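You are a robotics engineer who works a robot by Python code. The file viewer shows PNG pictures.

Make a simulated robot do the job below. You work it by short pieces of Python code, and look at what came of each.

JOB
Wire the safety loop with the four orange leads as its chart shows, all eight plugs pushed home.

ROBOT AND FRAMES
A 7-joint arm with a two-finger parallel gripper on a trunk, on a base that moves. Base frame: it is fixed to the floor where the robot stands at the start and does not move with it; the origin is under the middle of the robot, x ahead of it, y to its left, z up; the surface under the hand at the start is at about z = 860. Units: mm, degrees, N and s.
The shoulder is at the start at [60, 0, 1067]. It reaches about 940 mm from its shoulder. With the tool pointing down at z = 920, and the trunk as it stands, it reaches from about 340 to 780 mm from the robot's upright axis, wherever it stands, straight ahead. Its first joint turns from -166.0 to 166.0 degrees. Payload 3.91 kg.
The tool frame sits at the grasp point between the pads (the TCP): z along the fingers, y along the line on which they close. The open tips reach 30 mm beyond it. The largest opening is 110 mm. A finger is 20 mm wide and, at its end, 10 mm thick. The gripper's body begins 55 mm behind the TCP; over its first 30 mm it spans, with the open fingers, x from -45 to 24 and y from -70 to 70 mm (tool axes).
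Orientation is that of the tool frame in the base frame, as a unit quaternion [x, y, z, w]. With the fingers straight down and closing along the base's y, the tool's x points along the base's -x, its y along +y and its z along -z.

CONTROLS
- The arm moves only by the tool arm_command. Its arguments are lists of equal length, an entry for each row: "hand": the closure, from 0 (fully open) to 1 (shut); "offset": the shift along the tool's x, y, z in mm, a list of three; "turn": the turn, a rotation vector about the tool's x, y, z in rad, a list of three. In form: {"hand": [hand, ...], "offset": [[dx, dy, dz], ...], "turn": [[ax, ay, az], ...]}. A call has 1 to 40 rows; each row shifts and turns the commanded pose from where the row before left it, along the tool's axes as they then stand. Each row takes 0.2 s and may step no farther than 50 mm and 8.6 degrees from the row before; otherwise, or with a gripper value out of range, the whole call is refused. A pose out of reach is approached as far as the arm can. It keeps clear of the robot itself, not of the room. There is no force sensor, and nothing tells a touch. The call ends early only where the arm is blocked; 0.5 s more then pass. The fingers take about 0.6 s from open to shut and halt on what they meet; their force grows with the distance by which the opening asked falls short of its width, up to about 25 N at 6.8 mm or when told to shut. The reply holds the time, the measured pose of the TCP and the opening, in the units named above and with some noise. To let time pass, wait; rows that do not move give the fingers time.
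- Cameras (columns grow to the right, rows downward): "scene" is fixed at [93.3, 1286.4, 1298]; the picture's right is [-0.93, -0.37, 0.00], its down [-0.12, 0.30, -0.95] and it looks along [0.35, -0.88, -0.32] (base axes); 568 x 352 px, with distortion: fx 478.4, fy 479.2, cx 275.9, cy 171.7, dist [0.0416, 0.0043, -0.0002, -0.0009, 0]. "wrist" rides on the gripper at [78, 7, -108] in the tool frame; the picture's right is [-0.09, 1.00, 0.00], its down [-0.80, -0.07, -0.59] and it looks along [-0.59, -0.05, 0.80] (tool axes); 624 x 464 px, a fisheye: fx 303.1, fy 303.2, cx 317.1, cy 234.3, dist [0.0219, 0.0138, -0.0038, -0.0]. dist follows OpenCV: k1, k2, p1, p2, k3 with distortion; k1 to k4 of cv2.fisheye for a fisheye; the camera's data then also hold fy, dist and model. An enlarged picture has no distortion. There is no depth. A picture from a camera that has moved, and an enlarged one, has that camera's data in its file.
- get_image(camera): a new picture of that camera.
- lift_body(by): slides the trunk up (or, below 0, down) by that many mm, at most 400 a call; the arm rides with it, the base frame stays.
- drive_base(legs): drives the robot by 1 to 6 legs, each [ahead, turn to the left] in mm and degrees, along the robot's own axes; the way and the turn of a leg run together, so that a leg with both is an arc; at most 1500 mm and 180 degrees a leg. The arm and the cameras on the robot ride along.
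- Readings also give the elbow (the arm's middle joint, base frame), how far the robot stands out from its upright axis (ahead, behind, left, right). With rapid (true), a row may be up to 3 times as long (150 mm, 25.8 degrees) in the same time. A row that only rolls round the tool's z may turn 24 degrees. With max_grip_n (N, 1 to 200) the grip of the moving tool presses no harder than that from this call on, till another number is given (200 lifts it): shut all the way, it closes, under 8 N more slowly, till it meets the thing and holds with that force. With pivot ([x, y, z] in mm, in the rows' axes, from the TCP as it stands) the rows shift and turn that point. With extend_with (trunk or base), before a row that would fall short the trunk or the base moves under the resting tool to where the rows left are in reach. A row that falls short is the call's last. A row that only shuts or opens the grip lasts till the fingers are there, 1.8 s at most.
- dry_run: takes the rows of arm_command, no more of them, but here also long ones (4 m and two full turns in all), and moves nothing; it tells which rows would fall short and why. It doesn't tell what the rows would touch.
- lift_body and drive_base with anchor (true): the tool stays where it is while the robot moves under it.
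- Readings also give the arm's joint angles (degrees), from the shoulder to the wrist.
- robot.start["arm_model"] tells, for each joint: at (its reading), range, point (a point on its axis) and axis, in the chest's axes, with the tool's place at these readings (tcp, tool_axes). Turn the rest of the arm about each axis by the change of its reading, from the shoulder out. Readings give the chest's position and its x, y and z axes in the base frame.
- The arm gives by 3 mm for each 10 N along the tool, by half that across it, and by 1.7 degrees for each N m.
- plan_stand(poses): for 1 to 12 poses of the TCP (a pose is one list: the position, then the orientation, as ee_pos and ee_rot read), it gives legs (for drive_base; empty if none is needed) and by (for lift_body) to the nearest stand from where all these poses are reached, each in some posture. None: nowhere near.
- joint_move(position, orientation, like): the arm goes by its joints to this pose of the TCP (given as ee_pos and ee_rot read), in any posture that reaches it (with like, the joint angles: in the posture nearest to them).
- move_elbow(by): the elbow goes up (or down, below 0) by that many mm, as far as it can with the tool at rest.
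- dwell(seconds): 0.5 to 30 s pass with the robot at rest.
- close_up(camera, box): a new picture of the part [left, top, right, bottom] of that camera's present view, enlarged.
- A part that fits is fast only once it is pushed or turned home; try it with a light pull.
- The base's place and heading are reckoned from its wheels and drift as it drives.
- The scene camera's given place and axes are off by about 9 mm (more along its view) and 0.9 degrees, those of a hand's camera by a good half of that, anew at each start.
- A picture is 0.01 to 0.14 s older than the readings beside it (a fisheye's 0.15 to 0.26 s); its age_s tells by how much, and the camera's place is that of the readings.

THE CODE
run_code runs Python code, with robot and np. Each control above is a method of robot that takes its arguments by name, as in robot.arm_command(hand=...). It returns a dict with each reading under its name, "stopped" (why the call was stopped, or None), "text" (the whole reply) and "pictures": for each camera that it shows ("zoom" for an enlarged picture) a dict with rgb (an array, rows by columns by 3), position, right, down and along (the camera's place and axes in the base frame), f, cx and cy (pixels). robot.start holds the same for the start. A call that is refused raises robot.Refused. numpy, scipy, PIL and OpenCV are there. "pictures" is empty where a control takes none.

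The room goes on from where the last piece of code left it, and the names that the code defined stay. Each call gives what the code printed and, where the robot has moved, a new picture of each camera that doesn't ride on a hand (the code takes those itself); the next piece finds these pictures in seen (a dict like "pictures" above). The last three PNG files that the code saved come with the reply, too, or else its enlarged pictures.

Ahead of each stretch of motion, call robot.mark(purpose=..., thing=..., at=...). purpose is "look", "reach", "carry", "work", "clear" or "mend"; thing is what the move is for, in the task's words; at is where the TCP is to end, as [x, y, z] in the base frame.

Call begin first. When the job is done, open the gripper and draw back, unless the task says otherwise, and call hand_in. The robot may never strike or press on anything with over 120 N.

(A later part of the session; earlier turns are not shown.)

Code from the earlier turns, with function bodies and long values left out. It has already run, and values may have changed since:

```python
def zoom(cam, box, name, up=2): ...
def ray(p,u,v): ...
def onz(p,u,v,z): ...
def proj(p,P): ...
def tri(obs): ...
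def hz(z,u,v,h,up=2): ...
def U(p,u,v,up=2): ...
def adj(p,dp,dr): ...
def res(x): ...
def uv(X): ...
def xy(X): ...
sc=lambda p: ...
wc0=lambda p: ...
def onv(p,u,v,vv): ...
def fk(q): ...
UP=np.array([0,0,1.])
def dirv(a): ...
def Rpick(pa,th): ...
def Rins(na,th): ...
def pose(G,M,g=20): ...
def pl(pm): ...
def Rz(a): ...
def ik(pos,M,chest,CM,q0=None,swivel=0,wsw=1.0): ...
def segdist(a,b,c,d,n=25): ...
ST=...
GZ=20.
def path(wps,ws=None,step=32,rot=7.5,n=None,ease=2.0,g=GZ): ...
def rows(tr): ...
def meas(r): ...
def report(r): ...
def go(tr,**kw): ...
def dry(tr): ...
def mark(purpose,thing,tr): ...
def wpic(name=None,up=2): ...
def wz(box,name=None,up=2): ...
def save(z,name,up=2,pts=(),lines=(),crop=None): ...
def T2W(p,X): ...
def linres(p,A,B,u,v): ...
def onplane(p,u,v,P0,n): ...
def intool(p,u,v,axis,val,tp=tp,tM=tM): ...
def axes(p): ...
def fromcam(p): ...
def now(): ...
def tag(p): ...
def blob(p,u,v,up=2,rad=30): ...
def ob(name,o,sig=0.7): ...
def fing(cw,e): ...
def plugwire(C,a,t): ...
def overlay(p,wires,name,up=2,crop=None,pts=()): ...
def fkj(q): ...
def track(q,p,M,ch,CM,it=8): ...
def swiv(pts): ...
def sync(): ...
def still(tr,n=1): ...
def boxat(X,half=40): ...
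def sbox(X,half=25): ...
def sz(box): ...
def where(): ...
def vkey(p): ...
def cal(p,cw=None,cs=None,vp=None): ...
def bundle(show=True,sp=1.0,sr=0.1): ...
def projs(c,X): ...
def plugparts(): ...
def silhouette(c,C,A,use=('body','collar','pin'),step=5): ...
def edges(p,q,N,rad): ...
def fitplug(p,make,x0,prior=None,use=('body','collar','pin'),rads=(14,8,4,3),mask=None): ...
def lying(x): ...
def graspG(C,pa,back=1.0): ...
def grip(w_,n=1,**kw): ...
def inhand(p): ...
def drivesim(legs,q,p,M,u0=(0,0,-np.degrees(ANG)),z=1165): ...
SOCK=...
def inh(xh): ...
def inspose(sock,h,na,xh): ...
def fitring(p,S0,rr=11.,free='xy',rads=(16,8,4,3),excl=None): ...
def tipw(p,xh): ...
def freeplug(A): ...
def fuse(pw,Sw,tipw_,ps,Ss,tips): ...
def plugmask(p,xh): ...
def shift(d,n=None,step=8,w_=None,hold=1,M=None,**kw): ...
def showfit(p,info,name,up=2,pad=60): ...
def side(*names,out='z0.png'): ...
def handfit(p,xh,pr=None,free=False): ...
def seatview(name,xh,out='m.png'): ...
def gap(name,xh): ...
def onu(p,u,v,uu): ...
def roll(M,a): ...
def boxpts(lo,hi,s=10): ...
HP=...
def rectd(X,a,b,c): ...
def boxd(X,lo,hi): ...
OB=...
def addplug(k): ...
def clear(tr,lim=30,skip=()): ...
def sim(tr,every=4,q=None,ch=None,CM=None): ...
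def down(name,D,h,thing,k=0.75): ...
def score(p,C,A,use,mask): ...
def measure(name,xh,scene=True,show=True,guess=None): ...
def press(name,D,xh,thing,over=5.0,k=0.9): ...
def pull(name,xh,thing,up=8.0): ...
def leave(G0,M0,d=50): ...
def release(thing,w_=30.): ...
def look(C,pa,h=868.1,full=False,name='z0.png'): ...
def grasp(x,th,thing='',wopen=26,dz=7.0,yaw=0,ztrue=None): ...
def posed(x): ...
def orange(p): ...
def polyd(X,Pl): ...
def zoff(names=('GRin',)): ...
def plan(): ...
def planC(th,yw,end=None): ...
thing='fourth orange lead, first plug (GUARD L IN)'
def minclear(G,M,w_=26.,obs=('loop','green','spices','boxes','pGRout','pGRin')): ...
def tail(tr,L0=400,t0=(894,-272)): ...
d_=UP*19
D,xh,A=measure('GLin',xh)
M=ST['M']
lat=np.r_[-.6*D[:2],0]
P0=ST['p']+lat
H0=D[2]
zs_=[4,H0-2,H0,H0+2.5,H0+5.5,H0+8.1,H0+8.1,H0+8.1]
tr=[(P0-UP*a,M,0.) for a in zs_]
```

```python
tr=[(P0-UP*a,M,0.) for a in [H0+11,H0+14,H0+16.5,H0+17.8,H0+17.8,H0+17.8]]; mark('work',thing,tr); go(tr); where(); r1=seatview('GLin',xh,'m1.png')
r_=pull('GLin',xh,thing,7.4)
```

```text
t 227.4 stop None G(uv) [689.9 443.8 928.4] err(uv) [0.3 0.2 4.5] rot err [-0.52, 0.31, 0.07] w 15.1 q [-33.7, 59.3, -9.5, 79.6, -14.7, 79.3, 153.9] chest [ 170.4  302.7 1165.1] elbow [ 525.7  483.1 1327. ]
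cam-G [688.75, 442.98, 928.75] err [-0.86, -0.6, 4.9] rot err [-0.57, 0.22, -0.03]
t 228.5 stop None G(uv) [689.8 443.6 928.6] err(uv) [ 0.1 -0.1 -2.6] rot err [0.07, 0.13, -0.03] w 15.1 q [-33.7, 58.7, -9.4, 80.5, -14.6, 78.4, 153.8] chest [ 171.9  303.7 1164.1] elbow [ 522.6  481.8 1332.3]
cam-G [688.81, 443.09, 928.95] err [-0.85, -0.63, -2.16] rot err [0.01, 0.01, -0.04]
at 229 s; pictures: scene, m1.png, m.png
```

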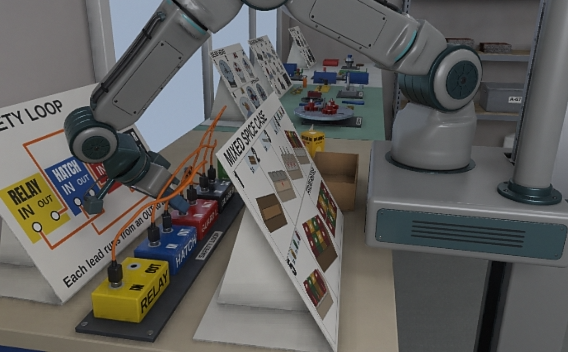

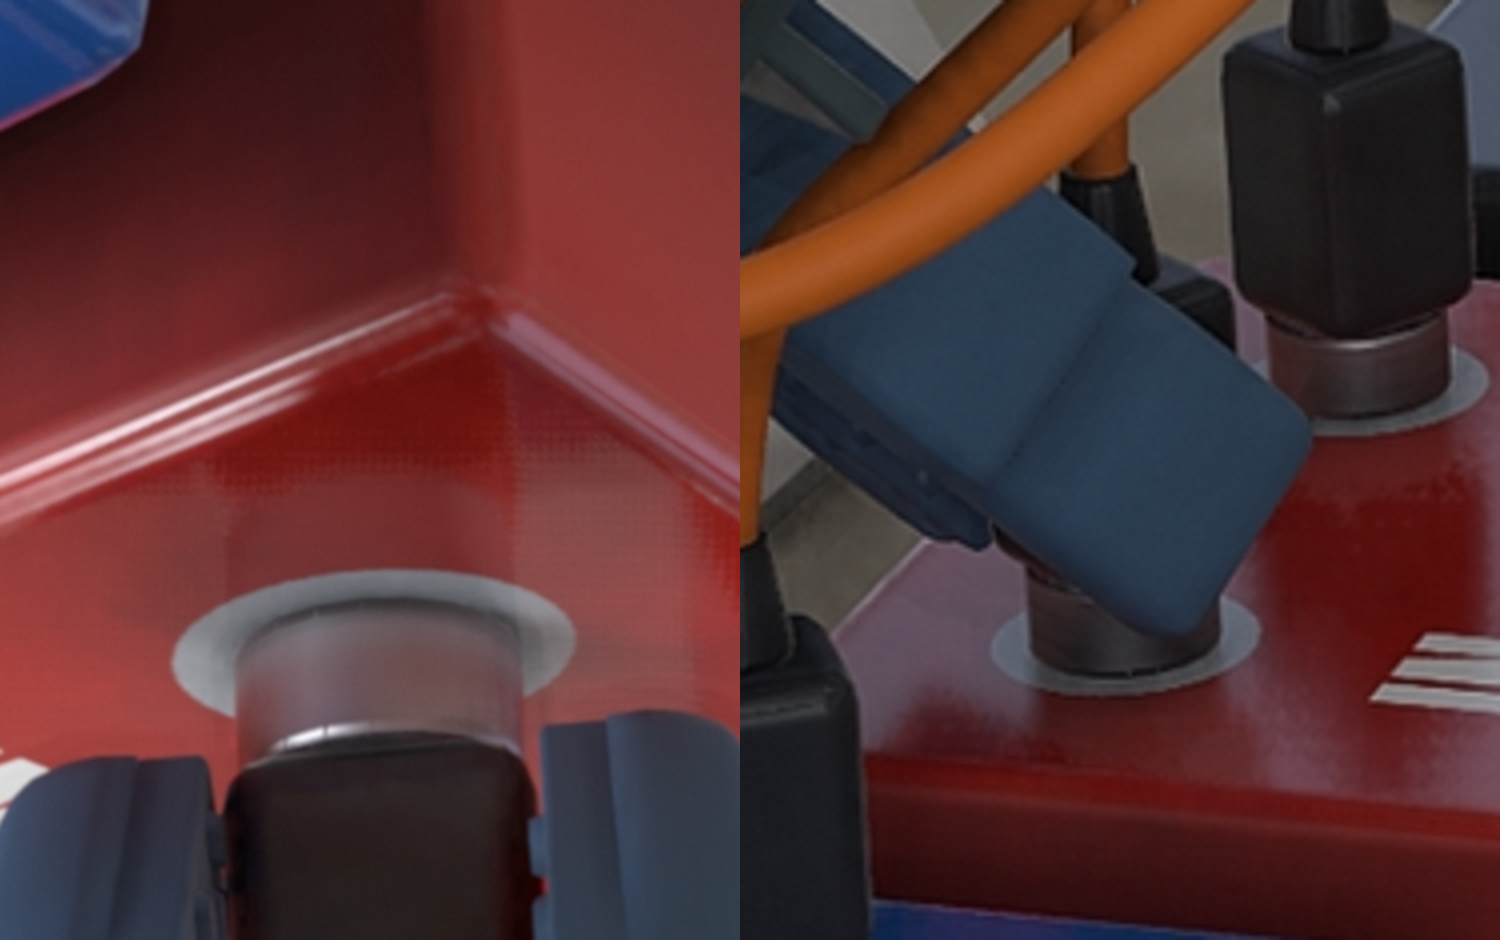

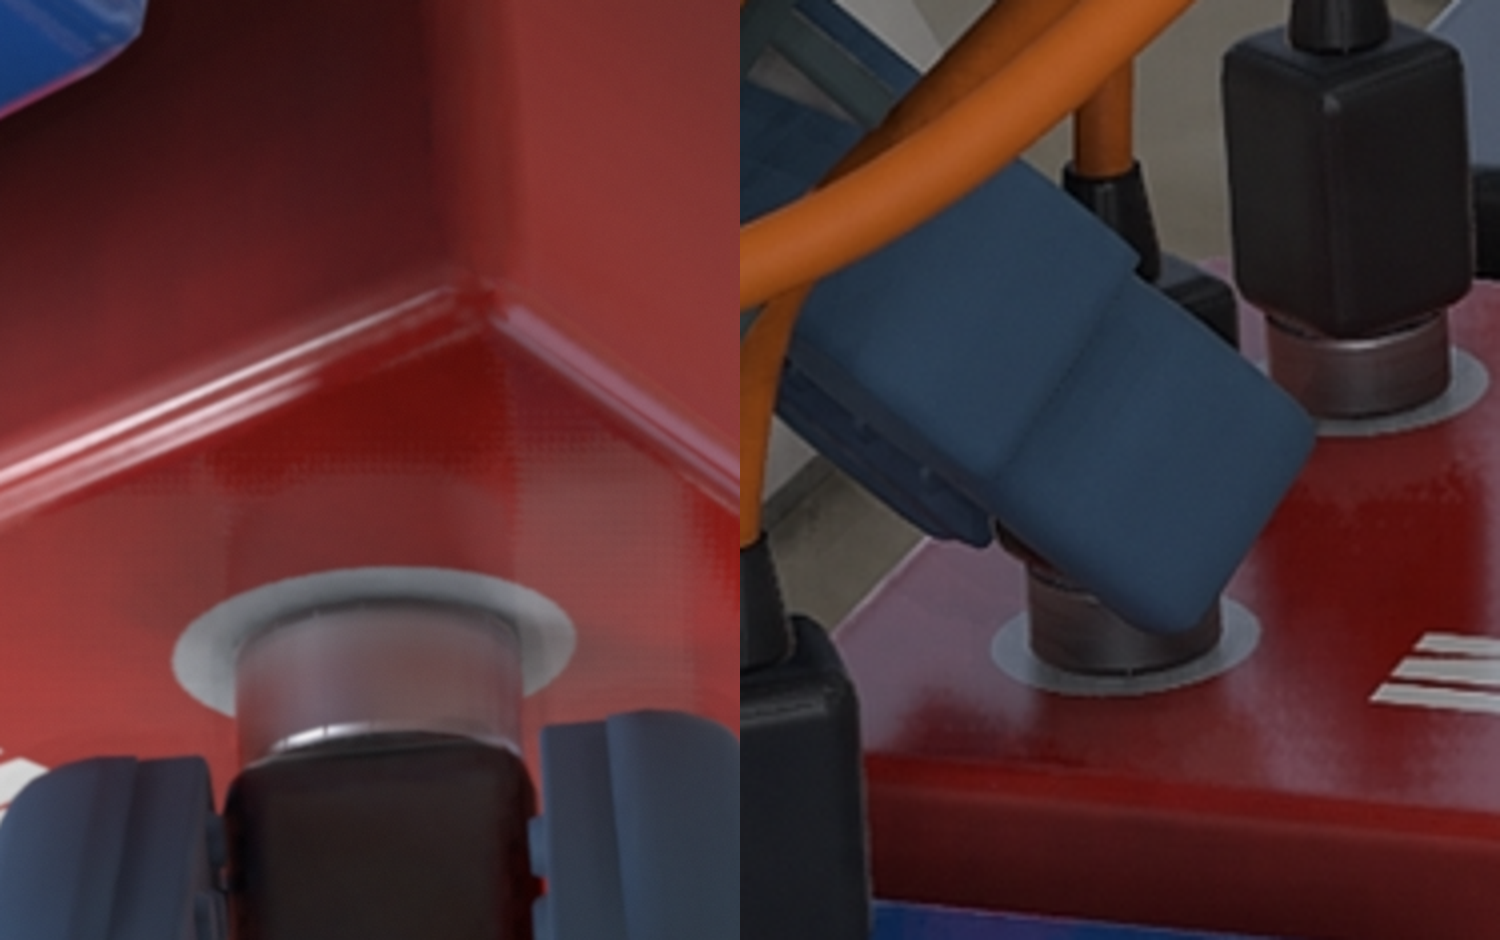

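```python
ps=zoom('scene',[180,158,208,186],'z2.png')
x,info=fitplug(ps,lying,[810,92,868.1,-62],prior=np.array([5,8,.005,8]),rads=(10,6,4,3),use=('body','collar')); print(x,info['rms']); showfit(ps,info,'z2.png',pad=150)
ga=np.radians(7.6); GM=np.array([[np.cos(ga),np.sin(ga),0],[-np.sin(ga),np.cos(ga),0],[0,0,1]])
OB['green']=lambda X:boxd((X-np.array([680.5,145.5,860]))@GM.T,np.array([-23.5,-23.5,0]),np.array([23.5,23.5,92]))
for th in (44,48,52):
    print(th,[(a,int(minclear(xy([x[0],x[1],875]),Rpick(a,th))[0]),minclear(xy([x[0],x[1],875]),Rpick(a,th))[1]) for a in (-60,-65,-70,-75,-80)])
for th in (46,50,53):
  for n in (-45,-52,-58,-64):
    xh0=np.array([-4.0,0.05,25,th-.3,0,0]); Gi,Mi=inspose(SOCK['Rout'],-12,n,xh0)
    t_=[(Gi-GZ*Mi[:,2],Mi,15.)]
    print(th,n,end=' '); clear(t_,30)
print({k:(v.min(0).round(0).tolist(),v.max(0).round(0).tolist()) for k,v in HP.items()})
```

```text
[809.6  93.3 868.1 -67.6] 0.6661340041057884
44 [(-60, 2, 'body-green'), (-65, 9, 'body-green'), (-70, 18, 'body-green'), (-75, 23, 'wrist-loop'), (-80, 12, 'wrist-loop')]
48 [(-60, 0, 'body-green'), (-65, 8, 'body-green'), (-70, 18, 'body-green'), (-75, 19, 'wrist-loop'), (-80, 6, 'wrist-loop')]
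52 [(-60, 0, 'body-green'), (-65, 8, 'body-green'), (-70, 18, 'body-green'), (-75, 15, 'wrist-loop'), (-80, 2, 'wrist-loop')]
46 -45 clearance {'body-pHout': (23, 0), 'body-arch1': (11, 0), 'body-pHin': (18, 0), 'body-arch2': (-1, 0), 'cam-loop': (2, 0), 'wrist-loop': (27, 0), 'fing-boxes': (6, 0), 'fing-pRin': (23, 0), 'fing-pHin': (15, 0), 'fing-arch2': (27, 0)}
46 -52 clearance {'body-pHout': (22, 0), 'body-arch1': (2, 0), 'body-pHin': (15, 0), 'body-arch2': (1, 0), 'cam-loop': (16, 0), 'flange-arch1': (23, 0), 'fing-boxes': (6, 0), 'fing-pRin': (24, 0), 'fing-pHin': (12, 0), 'fing-arch2': (22, 0)}
46 -58 clearance {'body-pHout': (22, 0), 'body-arch1': (0, 0), 'body-pHin': (14, 0), 'body-arch2': (1, 0), 'cam-loop': (29, 0), 'flange-arch1': (13, 0), 'flange-arch2': (21, 0), 'fing-boxes': (6, 0), 'fing-pRin': (25, 0), 'fing-pHin': (11, 0), 'fing-arch2': (17, 0)}
46 -64 clearance {'body-pHout': (24, 0), 'body-arch1': (0, 0), 'body-pHin': (13, 0), 'body-arch2': (0, 0), 'flange-arch1': (3, 0), 'flange-arch2': (11, 0), 'wrist-arch2': (27, 0), 'fing-boxes': (6, 0), 'fing-pRin': (26, 0), 'fing-pHin': (11, 0), 'fing-arch2': (10, 0)}
50 -45 clearance {'body-pHout': (27, 0), 'body-arch1': (8, 0), 'body-pHin': (21, 0), 'body-arch2': (1, 0), 'cam-loop': (10, 0), 'fing-boxes': (6, 0), 'fing-pRin': (23, 0), 'fing-pHin': (16, 0), 'fing-arch2': (28, 0)}
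50 -52 clearance {'body-pHout': (27, 0), 'body-arch1': (-1, 0), 'body-pHin': (19, 0), 'body-arch2': (1, 0), 'cam-loop': (24, 0), 'flange-arch1': (19, 0), 'flange-arch2': (30, 0), 'fing-boxes': (6, 0), 'fing-pRin': (24, 0), 'fing-pHin': (15, 0), 'fing-arch2': (23, 0)}
50 -58 clearance {'body-pHout': (27, 0), 'body-arch1': (0, 0), 'body-pHin': (19, 0), 'body-arch2': (0, 0), 'flange-arch1': (10, 0), 'flange-arch2': (19, 0), 'fing-boxes': (6, 0), 'fing-pRin': (25, 0), 'fing-pHin': (14, 0), 'fing-arch2': (18, 0)}
50 -64 clearance {'body-pHout': (29, 0), 'body-arch1': (0, 0), 'body-pHin': (19, 0), 'body-arch2': (-1, 0), 'flange-arch1': (1, 0), 'flange-arch2': (9, 0), 'wrist-arch1': (26, 0), 'wrist-arch2': (29, 0), 'fing-boxes': (6, 0), 'fing-pRin': (26, 0), 'fing-pHin': (14, 0), 'fing-arch2': (12, 0)}
53 -45 clearance {'body-arch1': (4, 0), 'body-pHin': (24, 0), 'body-arch2': (0, 0), 'cam-loop': (16, 0), 'flange-arch1': (27, 0), 'fing-boxes': (6, 0), 'fing-pRin': (23, 0), 'fing-pHin': (18, 0), 'fing-arch2': (29, 0)}
53 -52 clearance {'body-arch1': (-2, 0), 'body-pHin': (23, 0), 'body-arch2': (-1, 0), 'cam-loop': (30, 0), 'flange-arch1': (17, 0), 'flange-arch2': (29, 0), 'fing-boxes': (6, 0), 'fing-pRin': (24, 0), 'fing-pHin': (17, 0), 'fing-arch2': (24, 0)}
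53 -58 clearance {'body-arch1': (-2, 0), 'body-pHin': (23, 0), 'body-arch2': (-1, 0), 'flange-arch1': (9, 0), 'flange-arch2': (19, 0), 'wrist-arch1': (30, 0), 'fing-boxes': (6, 0), 'fing-pRin': (25, 0), 'fing-pHin': (16, 0), 'fing-arch2': (19, 0)}
53 -64 clearance {'body-arch1': (0, 0), 'body-pHin': (23, 0), 'body-arch2': (2, 0), 'flange-arch1': (1, 0), 'flange-arch2': (11, 0), 'wrist-arch1': (23, 0), 'fing-boxes': (6, 0), 'fing-pRin': (26, 0), 'fing-pHin': (16, 0), 'fing-arch2': (14, 0)}
{'body': ([-45.0, -57.0, -115.0], [26.0, 57.0, -55.0]), 'cam': ([63.0, -10.0, -143.0], [112.0, 26.0, -97.0]), 'flange': ([-40.0, -40.0, -185.0], [40.0, 40.0, -115.0]), 'wrist': ([-62.0, -62.0, -266.0], [62.0, 62.0, -144.0])}
at 229 s; pictures: z2.png
```

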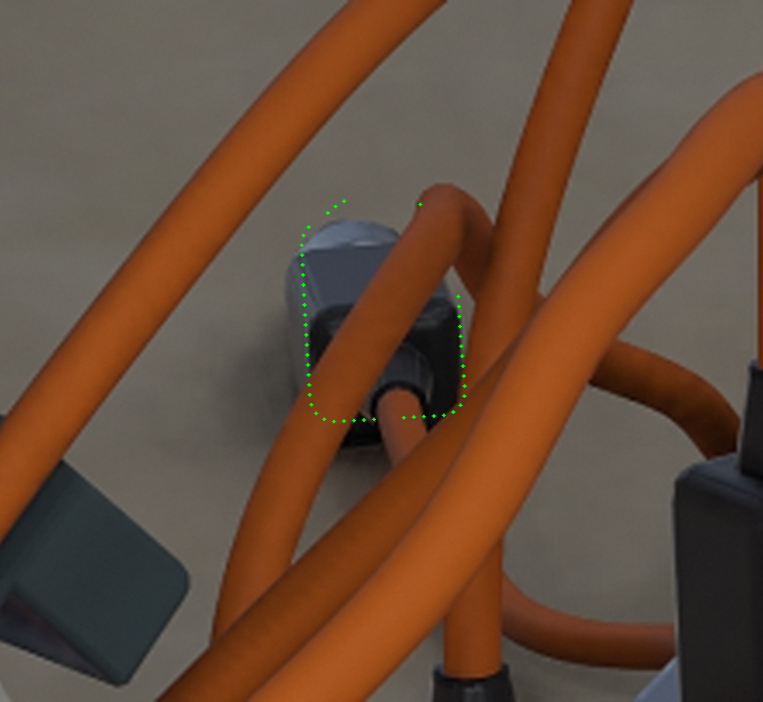

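```python
x,info=fitplug(ps,lying,[808,101,868.1,-60],prior=np.array([5,5,.005,4]),rads=(5,4,3),use=('body','collar')); print(x,info['rms']); showfit(ps,info,'z2.png',pad=150)
C=xy(x[:3]); pa=x[3]; Gt=graspG(C,pa)
for th in (46,50):
    print(th,[(a,int(minclear(Gt,Rpick(a,th))[0]),minclear(Gt,Rpick(a,th))[1]) for a in (-64,-67,-70,-73,-76)])
sync(); G0=ST['p']+GZ*ST['M'][:,2]; M0=ST['M']; ta=-71; th=49
wps=[(G0+27*dirv(50)+UP*34,M0),(xy([752,425,1035]),Rins(68,52)),(xy([790,280,1090]),roll(Rins(92,55),-40)),(xy([800,185,1075]),roll(Rins(102,52),-115)),(xy([803,125,1000]),roll(Rpick(ta,48),14)),(Gt+xy([-4,10,36]),Rpick(ta,th))]
tr=[(p_,M_,30.) for p_,M_,_ in path(wps,step=28)]; print(len(tr)); sim(tr,4); clear(tr,35)
```

```text
[807.7 101.2 868.1 -61.7] 0.27930707713638714
46 [(-64, 8, 'body-green'), (-67, 13, 'body-green'), (-70, 19, 'body-green'), (-73, 24, 'body-green'), (-76, 21, 'wrist-loop')]
50 [(-64, 8, 'body-green'), (-67, 13, 'body-green'), (-70, 19, 'body-green'), (-73, 24, 'body-green'), (-76, 17, 'wrist-loop')]
38
0 G [692. 449. 936.] q [-34.  58.  -9.  80. -14.  80. 154.] e 0.0 d 610 sw -8 elb [ 523.  485. 1331.] wr [ 771.  581. 1100.]
4 G [ 741.  438. 1020.] q [-31.  52. -10.  74. -18.  85. 145.] e 0.0 d 630 sw -8 elb [ 514.  462. 1366.] wr [ 802.  568. 1194.]
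8 G [ 773.  375. 1065.] q [-25.  44.  -8.  80. -26.  77. 122.] e 0.0 d 608 sw -5 elb [ 500.  417. 1411.] wr [ 799.  503. 1247.]
12 G [ 787.  299. 1088.] q [-16.  38.  -3.  87. -35.  68.  89.] e 0.0 d 582 sw -2 elb [ 487.  369. 1441.] wr [ 790.  429. 1272.]
16 G [ 794.  254. 1089.] q [ -8.  35.   1.  92. -41.  62.  58.] e 0.0 d 564 sw 1 elb [ 479.  335. 1453.] wr [ 779.  380. 1275.]
20 G [ 797.  221. 1085.] q [ -2.  34.   5.  94. -45.  58.  31.] e 0.0 d 555 sw 3 elb [ 478.  309. 1456.] wr [ 775.  346. 1271.]
24 G [ 799.  192. 1077.] q [  3.  35.   8.  95. -52.  57.   5.] e 0.0 d 549 sw 5 elb [ 482.  293. 1453.] wr [ 772.  324. 1257.]
28 G [ 802.  159. 1058.] q [  5.  37.   8.  98. -63.  54. -17.] e 0.0 d 535 sw 5 elb [ 491.  283. 1444.] wr [ 763.  307. 1223.]
32 G [ 803.  129. 1012.] q [  5.  42.   6. 102. -77.  49. -32.] e 0.0 d 518 sw 4 elb [ 512.  277. 1423.] wr [ 750.  287. 1164.]
36 G [803. 113. 921.] q [  4.  53.   3. 100. -88.  46. -35.] e 0.0 d 526 sw 2 elb [ 556.  274. 1364.] wr [ 748.  273. 1069.]
37 G [803. 112. 911.] q [  4.  54.   2. 100. -89.  46. -35.] e 0.0 d 527 sw 2 elb [ 560.  275. 1357.] wr [ 748.  273. 1059.]
limit margin [130.  60. 137.  45.  75.  29.  18.] max e 0.0 max step 8.0 arm axis to {'fore-loop': (114, 37), 'fore-spice': (140, 37)}
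clearance {'body-loop': (22, 37), 'body-green': (21, 37), 'body-pHout': (25, 0), 'body-arch1': (-1, 2), 'body-pHin': (25, 0), 'body-arch2': (0, 0), 'cam-loop': (25, 0), 'flange-arch1': (13, 0), 'flange-arch2': (27, 0), 'wrist-arch1': (29, 0), 'wrist-arch2': (21, 37), 'fing-boxes': (13, 0), 'fing-pHout': (7, 0), 'fing-arch1': (6, 0), 'fing-arch2': (23, 1), 'fing-pGLout': (31, 0), 'fing-pGLin': (2, 0)}
at 229 s; pictures: z2.png
```

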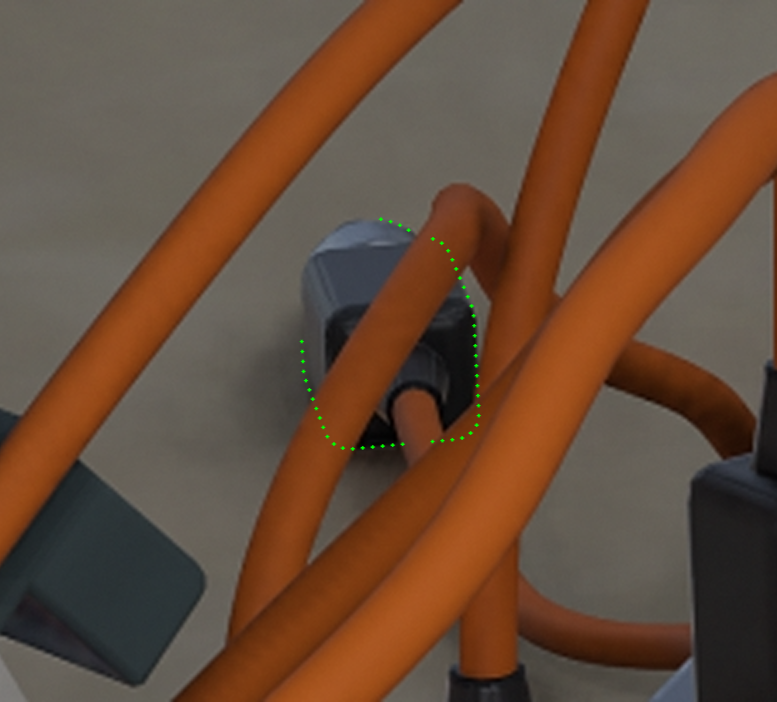

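```python
release(thing,27.)
wps[0]=(G0+27*dirv(53)+UP*36,M0)
tr=path(wps,step=28); tr=[(p_,M_,27. if i<5 else 31.) for i,(p_,M_,_) in enumerate(tr)]
thing='fourth orange lead, second plug (RELAY OUT)'
mark('reach',thing,tr); go(still(tr,2)); where()
x,zb=look(C,pa,name='z0.png'); wpic('w.png',2); zoom('scene',[70,60,290,280],'z1.png');
```

```text
t 229.3 stop None G(uv) [689.8 442.5 929.7] err(uv) [ 1.1 -0.6  0.8] rot err [0.21, 0.06, -0.01] w 26.8 q [-33.7, 58.5, -9.4, 80.6, -14.5, 78.5, 153.8] chest [ 170.9  303.3 1164.6] elbow [ 524.2  483.7 1329.9]
t 237.8 stop None G(uv) [805.8 111.5 912.8] err(uv) [ 2.6 -0.4  1.4] rot err [-0.33, 0.16, 0.05] w 31.1 q [4.9, 54.0, 3.5, 99.5, -88.7, 46.9, -36.2] chest [ 170.4  303.7 1163.7] elbow [ 559.8  269.9 1357.6]
cam-G [803.47, 113.17, 911.95] err [0.31, 1.15, 0.54] rot err [-0.12, 0.24, -0.07]
plug [805.2 104.3 868.1 -61.5] 0.37523012230524416
at 238 s; pictures: scene, z0.png, w.png, z1.png
```

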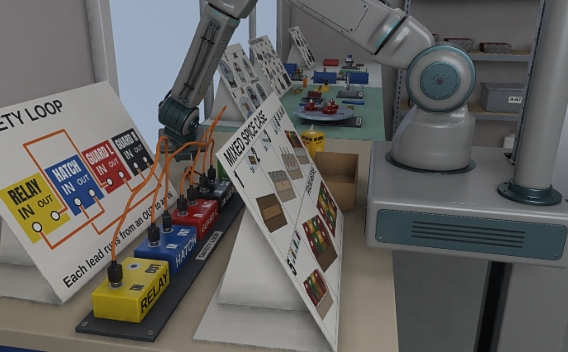

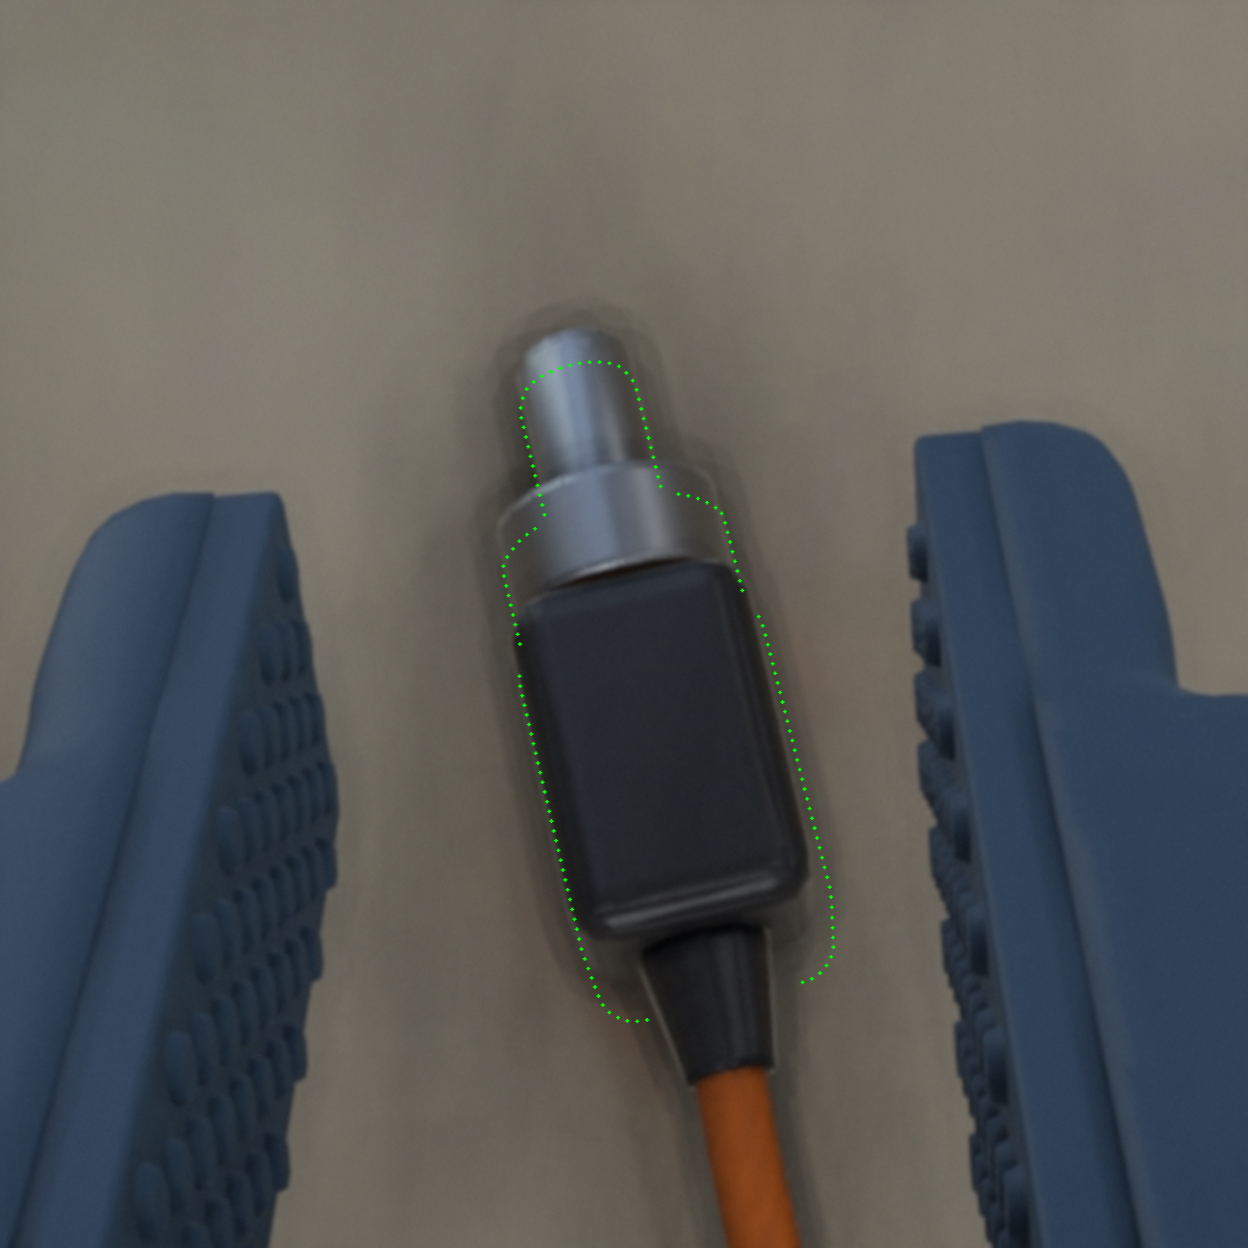

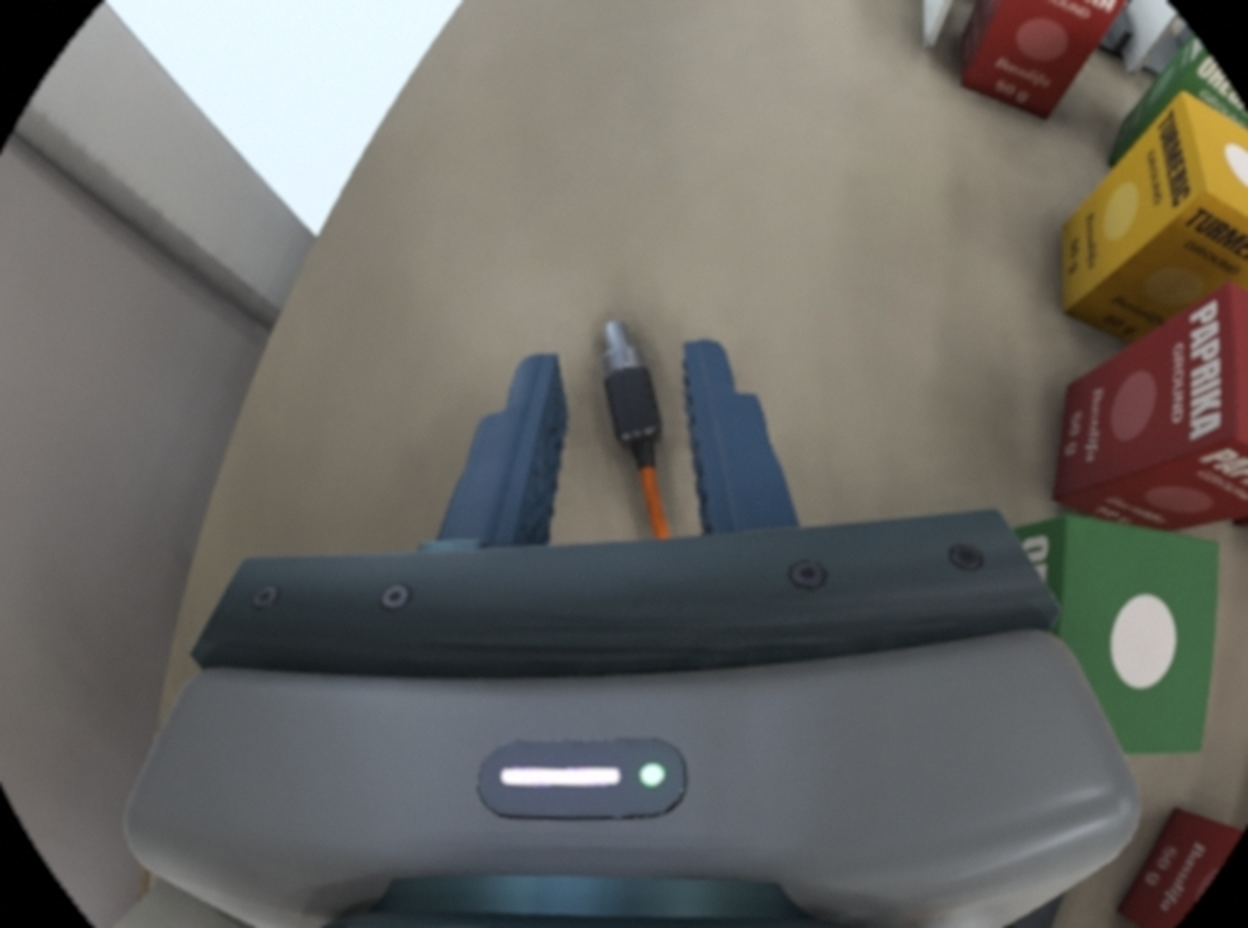

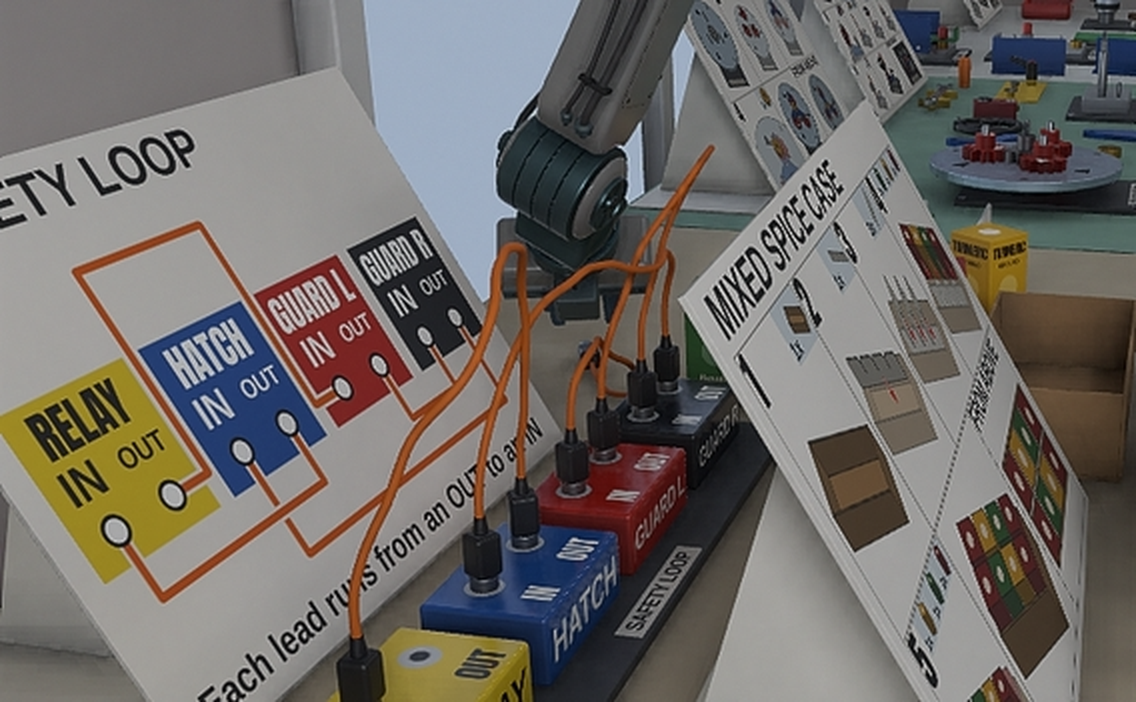

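```python
x0=x.copy(); x0[:2]+=2.4*np.array([np.cos(np.radians(x[3])),np.sin(np.radians(x[3]))])
x,info=fitplug(zb,lying,x0,prior=np.array([3,3,.005,5]),rads=(5,4,3)); print(x,info['rms']); showfit(zb,info,'z0.png',pad=200)
Gt=graspG(xy(x[:3]),x[3],1.5)
print([(a,minclear(Gt,Rpick(a,49))) for a in (-69,-71,-73)])
```

```text
[806.3 102.4 868.1 -61.7] 0.46273760250534907
[(-69, (np.float64(16.667606691001048), 'body-green')), (-71, (np.float64(20.0236036062288), 'body-green')), (-73, (np.float64(23.356948075773694), 'body-green'))]
at 238 s; pictures: z0.png
```

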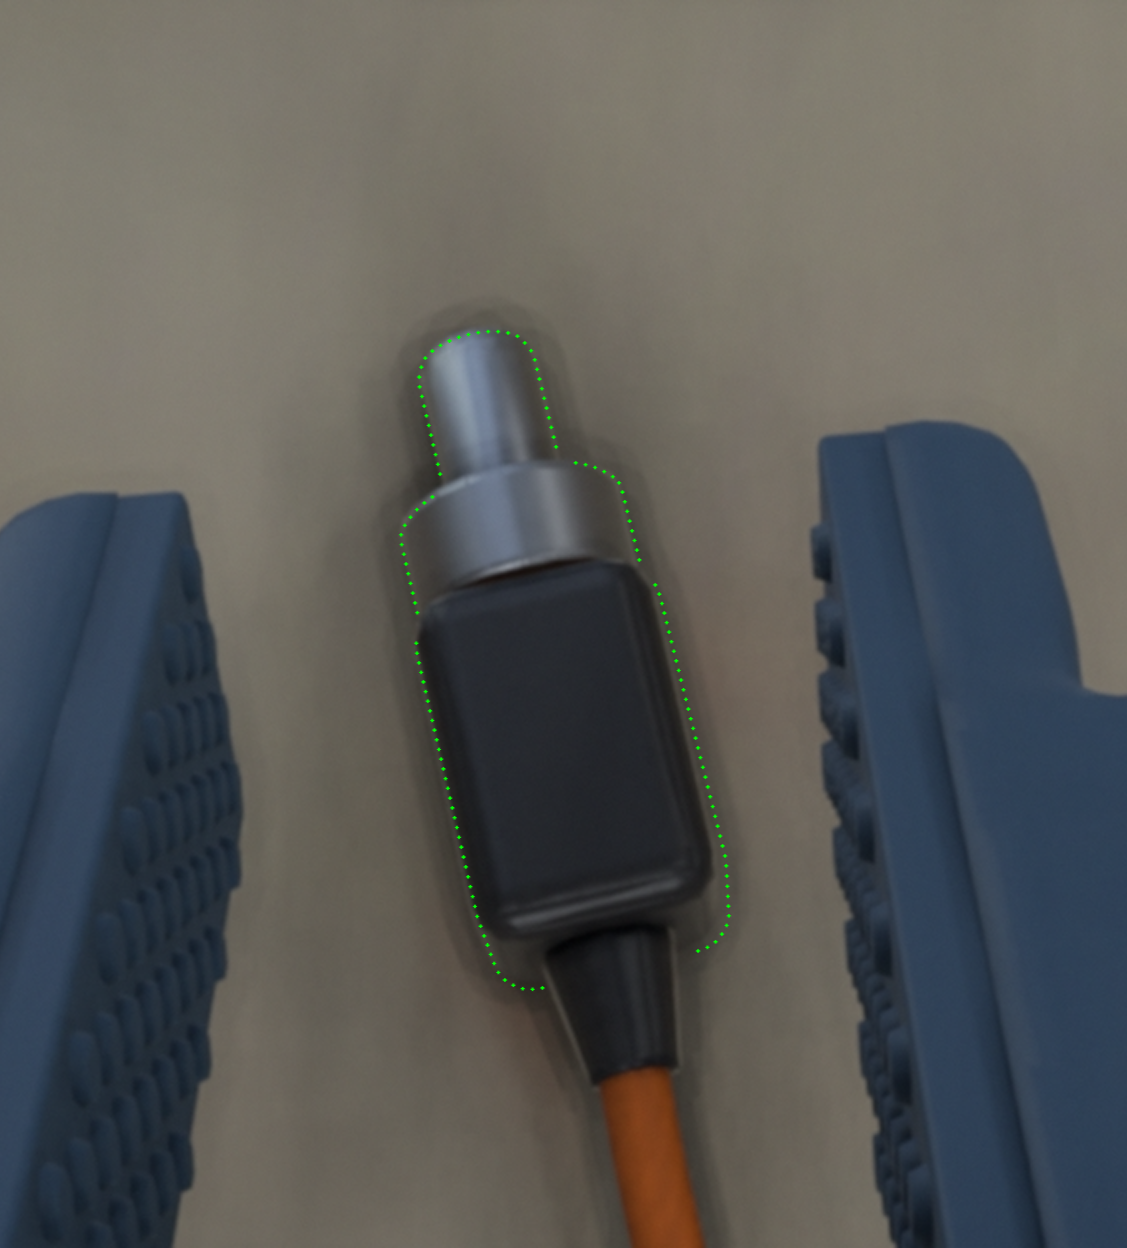

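```python
xh=grasp(x,49,thing,wopen=28,dz=6.9,yaw=-9)
zoom('scene',[150,100,280,220],'z1.png');
```

```text
t 240.1 stop None G(uv) [806.9 102.5 877.6] err(uv) [ 1.3 -1.1  2.6] rot err [-0.03, -0.05, -0.14] w 15.0 q [4.9, 58.8, 2.1, 97.3, -91.9, 45.2, -32.5] chest [ 170.3  303.7 1163.7] elbow [ 575.1  267.7 1328.6]
cam-G [807.12, 105.35, 874.47] err [1.52, 1.65, -0.53] rot err [0.09, -0.2, -0.04]
expected [-4.14, 0.24, 26.37] in hand [-3.39, 0.08, 27.22, 48.68, 0.06, 0.0] 0.44714911212657876
at 240 s; pictures: scene, g.png, z1.png
```

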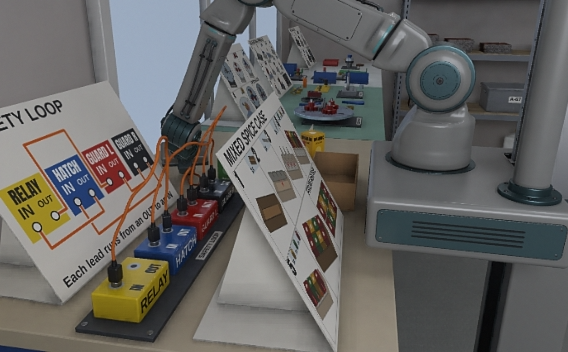

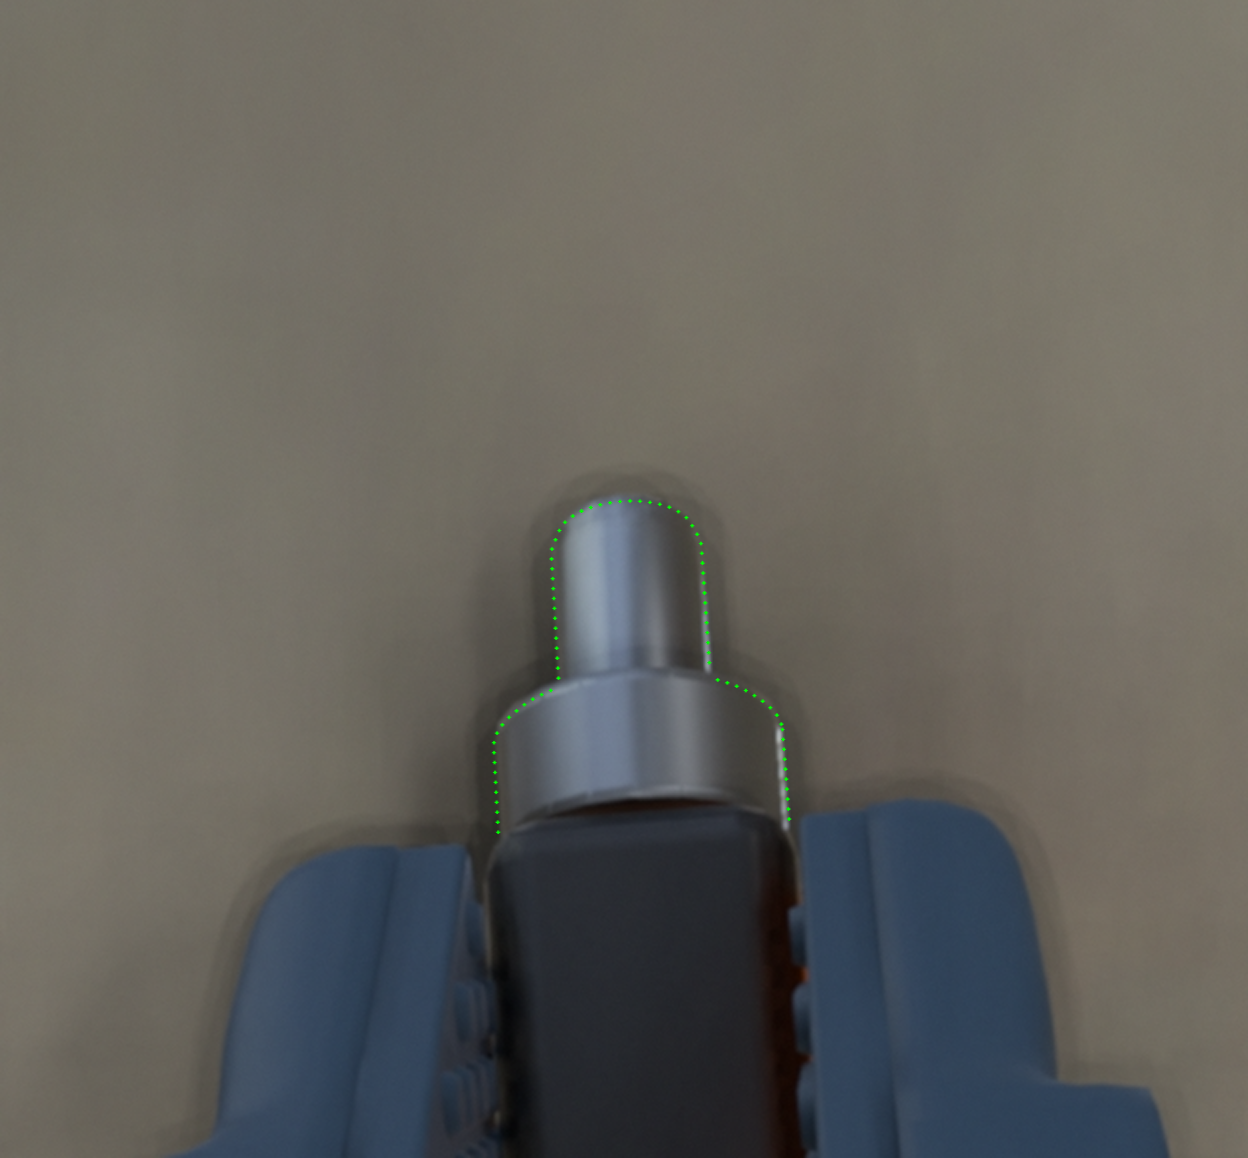

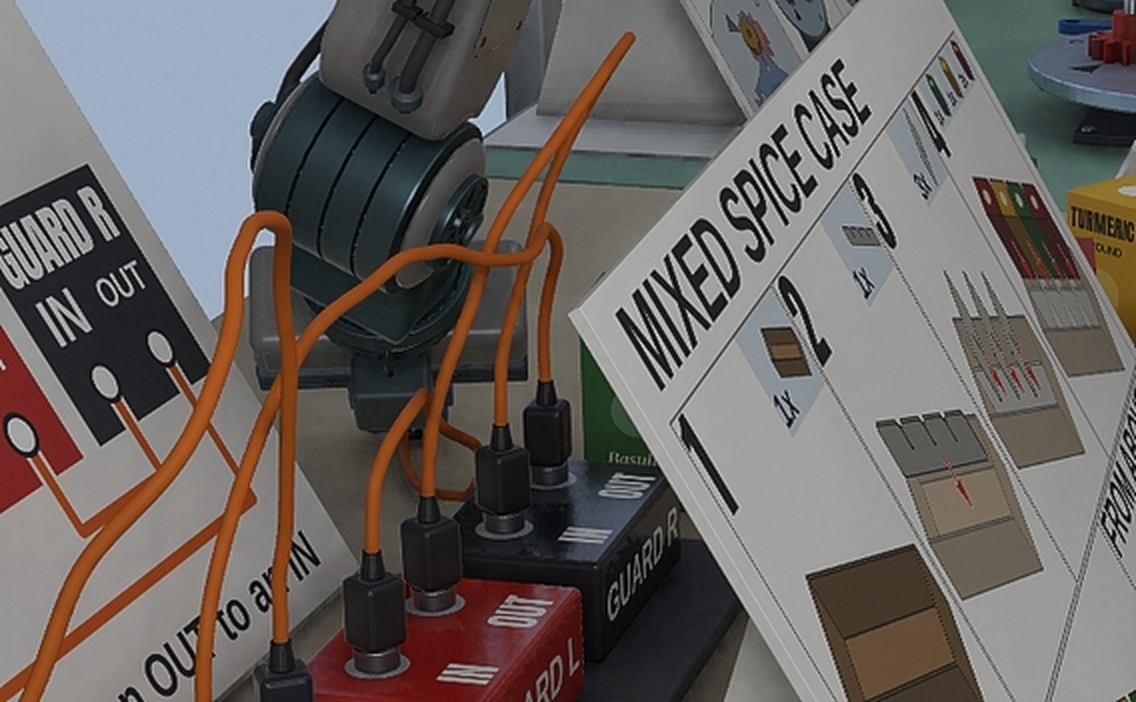

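```python
xh[1]=0.05; xh[4]=0
sync(); G0=ST['p']+GZ*ST['M'][:,2]; M0=ST['M']; n=-51
Gi,Mi=inspose(SOCK['Rout'],15,n,xh); print(uv(Gi))
wps=[(G0+xy([-3,9,48]),M0),(xy([790,205,1030]),Rpick(-72,25)),(xy([768,400,1090]),Rins(-72,80)),(xy([756,590,1065]),Rins(-68,56)),(Gi+xy([42,14,45]),Rins(n-9,50)),(Gi+xy([18,6,12]),Rins(n-3,49)),(Gi,Mi)]
tr=path(wps,step=28,ease=3); print(len(tr)); sim(tr,3); clear(tr,35); dry(tr)
```

```text
[689.7 626.5 957.1]
30
0 G [807. 106. 881.] q [  5.  58.   2.  97. -92.  45. -33.] e 0.0 d 539 sw 2 elb [ 572.  270. 1332.] wr [ 750.  266. 1028.]
3 G [802. 123. 944.] q [  5.  49.   5. 101. -85.  46. -41.] e 0.0 d 522 sw 4 elb [ 542.  271. 1383.] wr [ 747.  279. 1097.]
6 G [ 794.  177. 1010.] q [ 12.  40.  17. 100. -62.  48. -63.] e 0.0 d 526 sw 11 elb [ 496.  251. 1433.] wr [ 755.  293. 1198.]
9 G [ 785.  241. 1049.] q [ 20.  37.  29.  96. -41.  54. -79.] e 0.0 d 546 sw 17 elb [ 474.  229. 1448.] wr [ 766.  301. 1265.]
12 G [ 776.  319. 1078.] q [ 22.  37.  38.  92. -28.  60. -85.] e 0.0 d 562 sw 22 elb [ 471.  224. 1449.] wr [ 774.  327. 1303.]
15 G [ 768.  399. 1090.] q [ 22.  39.  44.  89. -19.  62. -85.] e 0.0 d 572 sw 27 elb [ 482.  225. 1440.] wr [ 780.  362. 1312.]
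18 G [ 765.  483. 1085.] q [ 19.  45.  48.  86. -12.  60. -84.] e 0.0 d 584 sw 33 elb [ 508.  233. 1416.] wr [ 790.  407. 1295.]
21 G [ 761.  564. 1072.] q [ 14.  52.  51.  82.  -8.  58. -84.] e 0.0 d 599 sw 38 elb [ 540.  250. 1381.] wr [ 800.  456. 1266.]
24 G [ 745.  626. 1034.] q [ 10.  60.  54.  79.  -7.  56. -88.] e 0.0 d 610 sw 44 elb [ 570.  269. 1334.] wr [ 805.  501. 1211.]
27 G [708. 632. 969.] q [  9.  67.  54.  81. -10.  56. -96.] e 0.0 d 603 sw 48 elb [ 589.  270. 1290.] wr [ 795.  513. 1139.]
29 G [690. 626. 957.] q [ 10.  68.  54.  84. -11.  56. -99.] e 0.0 d 592 sw 49 elb [ 590.  264. 1286.] wr [ 783.  511. 1126.]
limit margin [141.  50.  93.  45.  72.  53.  73.] max e 0.0 max step 8.0 arm axis to {'upper-spice': (141, 29), 'fore-loop': (96, 0), 'fore-spice': (131, 0), 'fore-green': (131, 0)}
clearance {'body-loop': (22, 1), 'body-green': (21, 0), 'body-arch1': (-1, 29), 'body-arch2': (0, 29), 'cam-loop': (31, 27), 'flange-loop': (33, 0), 'flange-arch1': (22, 29), 'wrist-loop': (34, 0), 'wrist-pGRout': (34, 0), 'wrist-arch2': (12, 0), 'fing-boxes': (35, 29), 'fing-table': (6, 0), 'fing-pRin': (25, 28), 'fing-arch1': (34, 29), 'fing-pHin': (30, 29), 'fing-arch2': (28, 29)}
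30 rows: every row is in reach
at 240 s; pictures: scene
```

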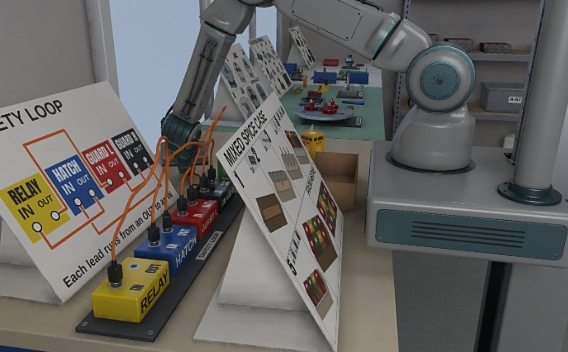

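```python
wps[1]=(xy([788,205,1020]),Rpick(-72,25)); wps[2]=(xy([766,400,1062]),Rins(-72,80)); wps[3]=(xy([752,600,1045]),Rins(-68,55))
tr=path(wps[:4],step=27,ease=2.5); clear(tr,30)
robot.mark(purpose='carry',thing=thing,at=[float(a) for a in Gi-GZ*Mi[:,2]]); go(still(tr,1)); where()
zoom('scene',[50,60,290,320],'z1.png'); wpic('w.png',2);
```

```text
clearance {'body-loop': (22, 1), 'body-green': (21, 0), 'wrist-arch2': (12, 0), 'fing-table': (7, 0)}
t 246.1 stop None G(uv) [ 750.5  596.3 1046.8] err(uv) [-1.6 -3.7  1.8] rot err [0.01, -0.18, 0.04] w 15.0 q [12.7, 56.0, 52.7, 83.0, -7.8, 54.9, -85.0] chest [ 170.7  304.2 1163.6] elbow [ 557.5  254.  1357.8]
cam-G [749.24, 596.6, 1045.88] err [-2.76, -3.36, 0.9] rot err [-0.14, -0.04, 0.08]
at 246 s; pictures: scene, z1.png, w.png
```

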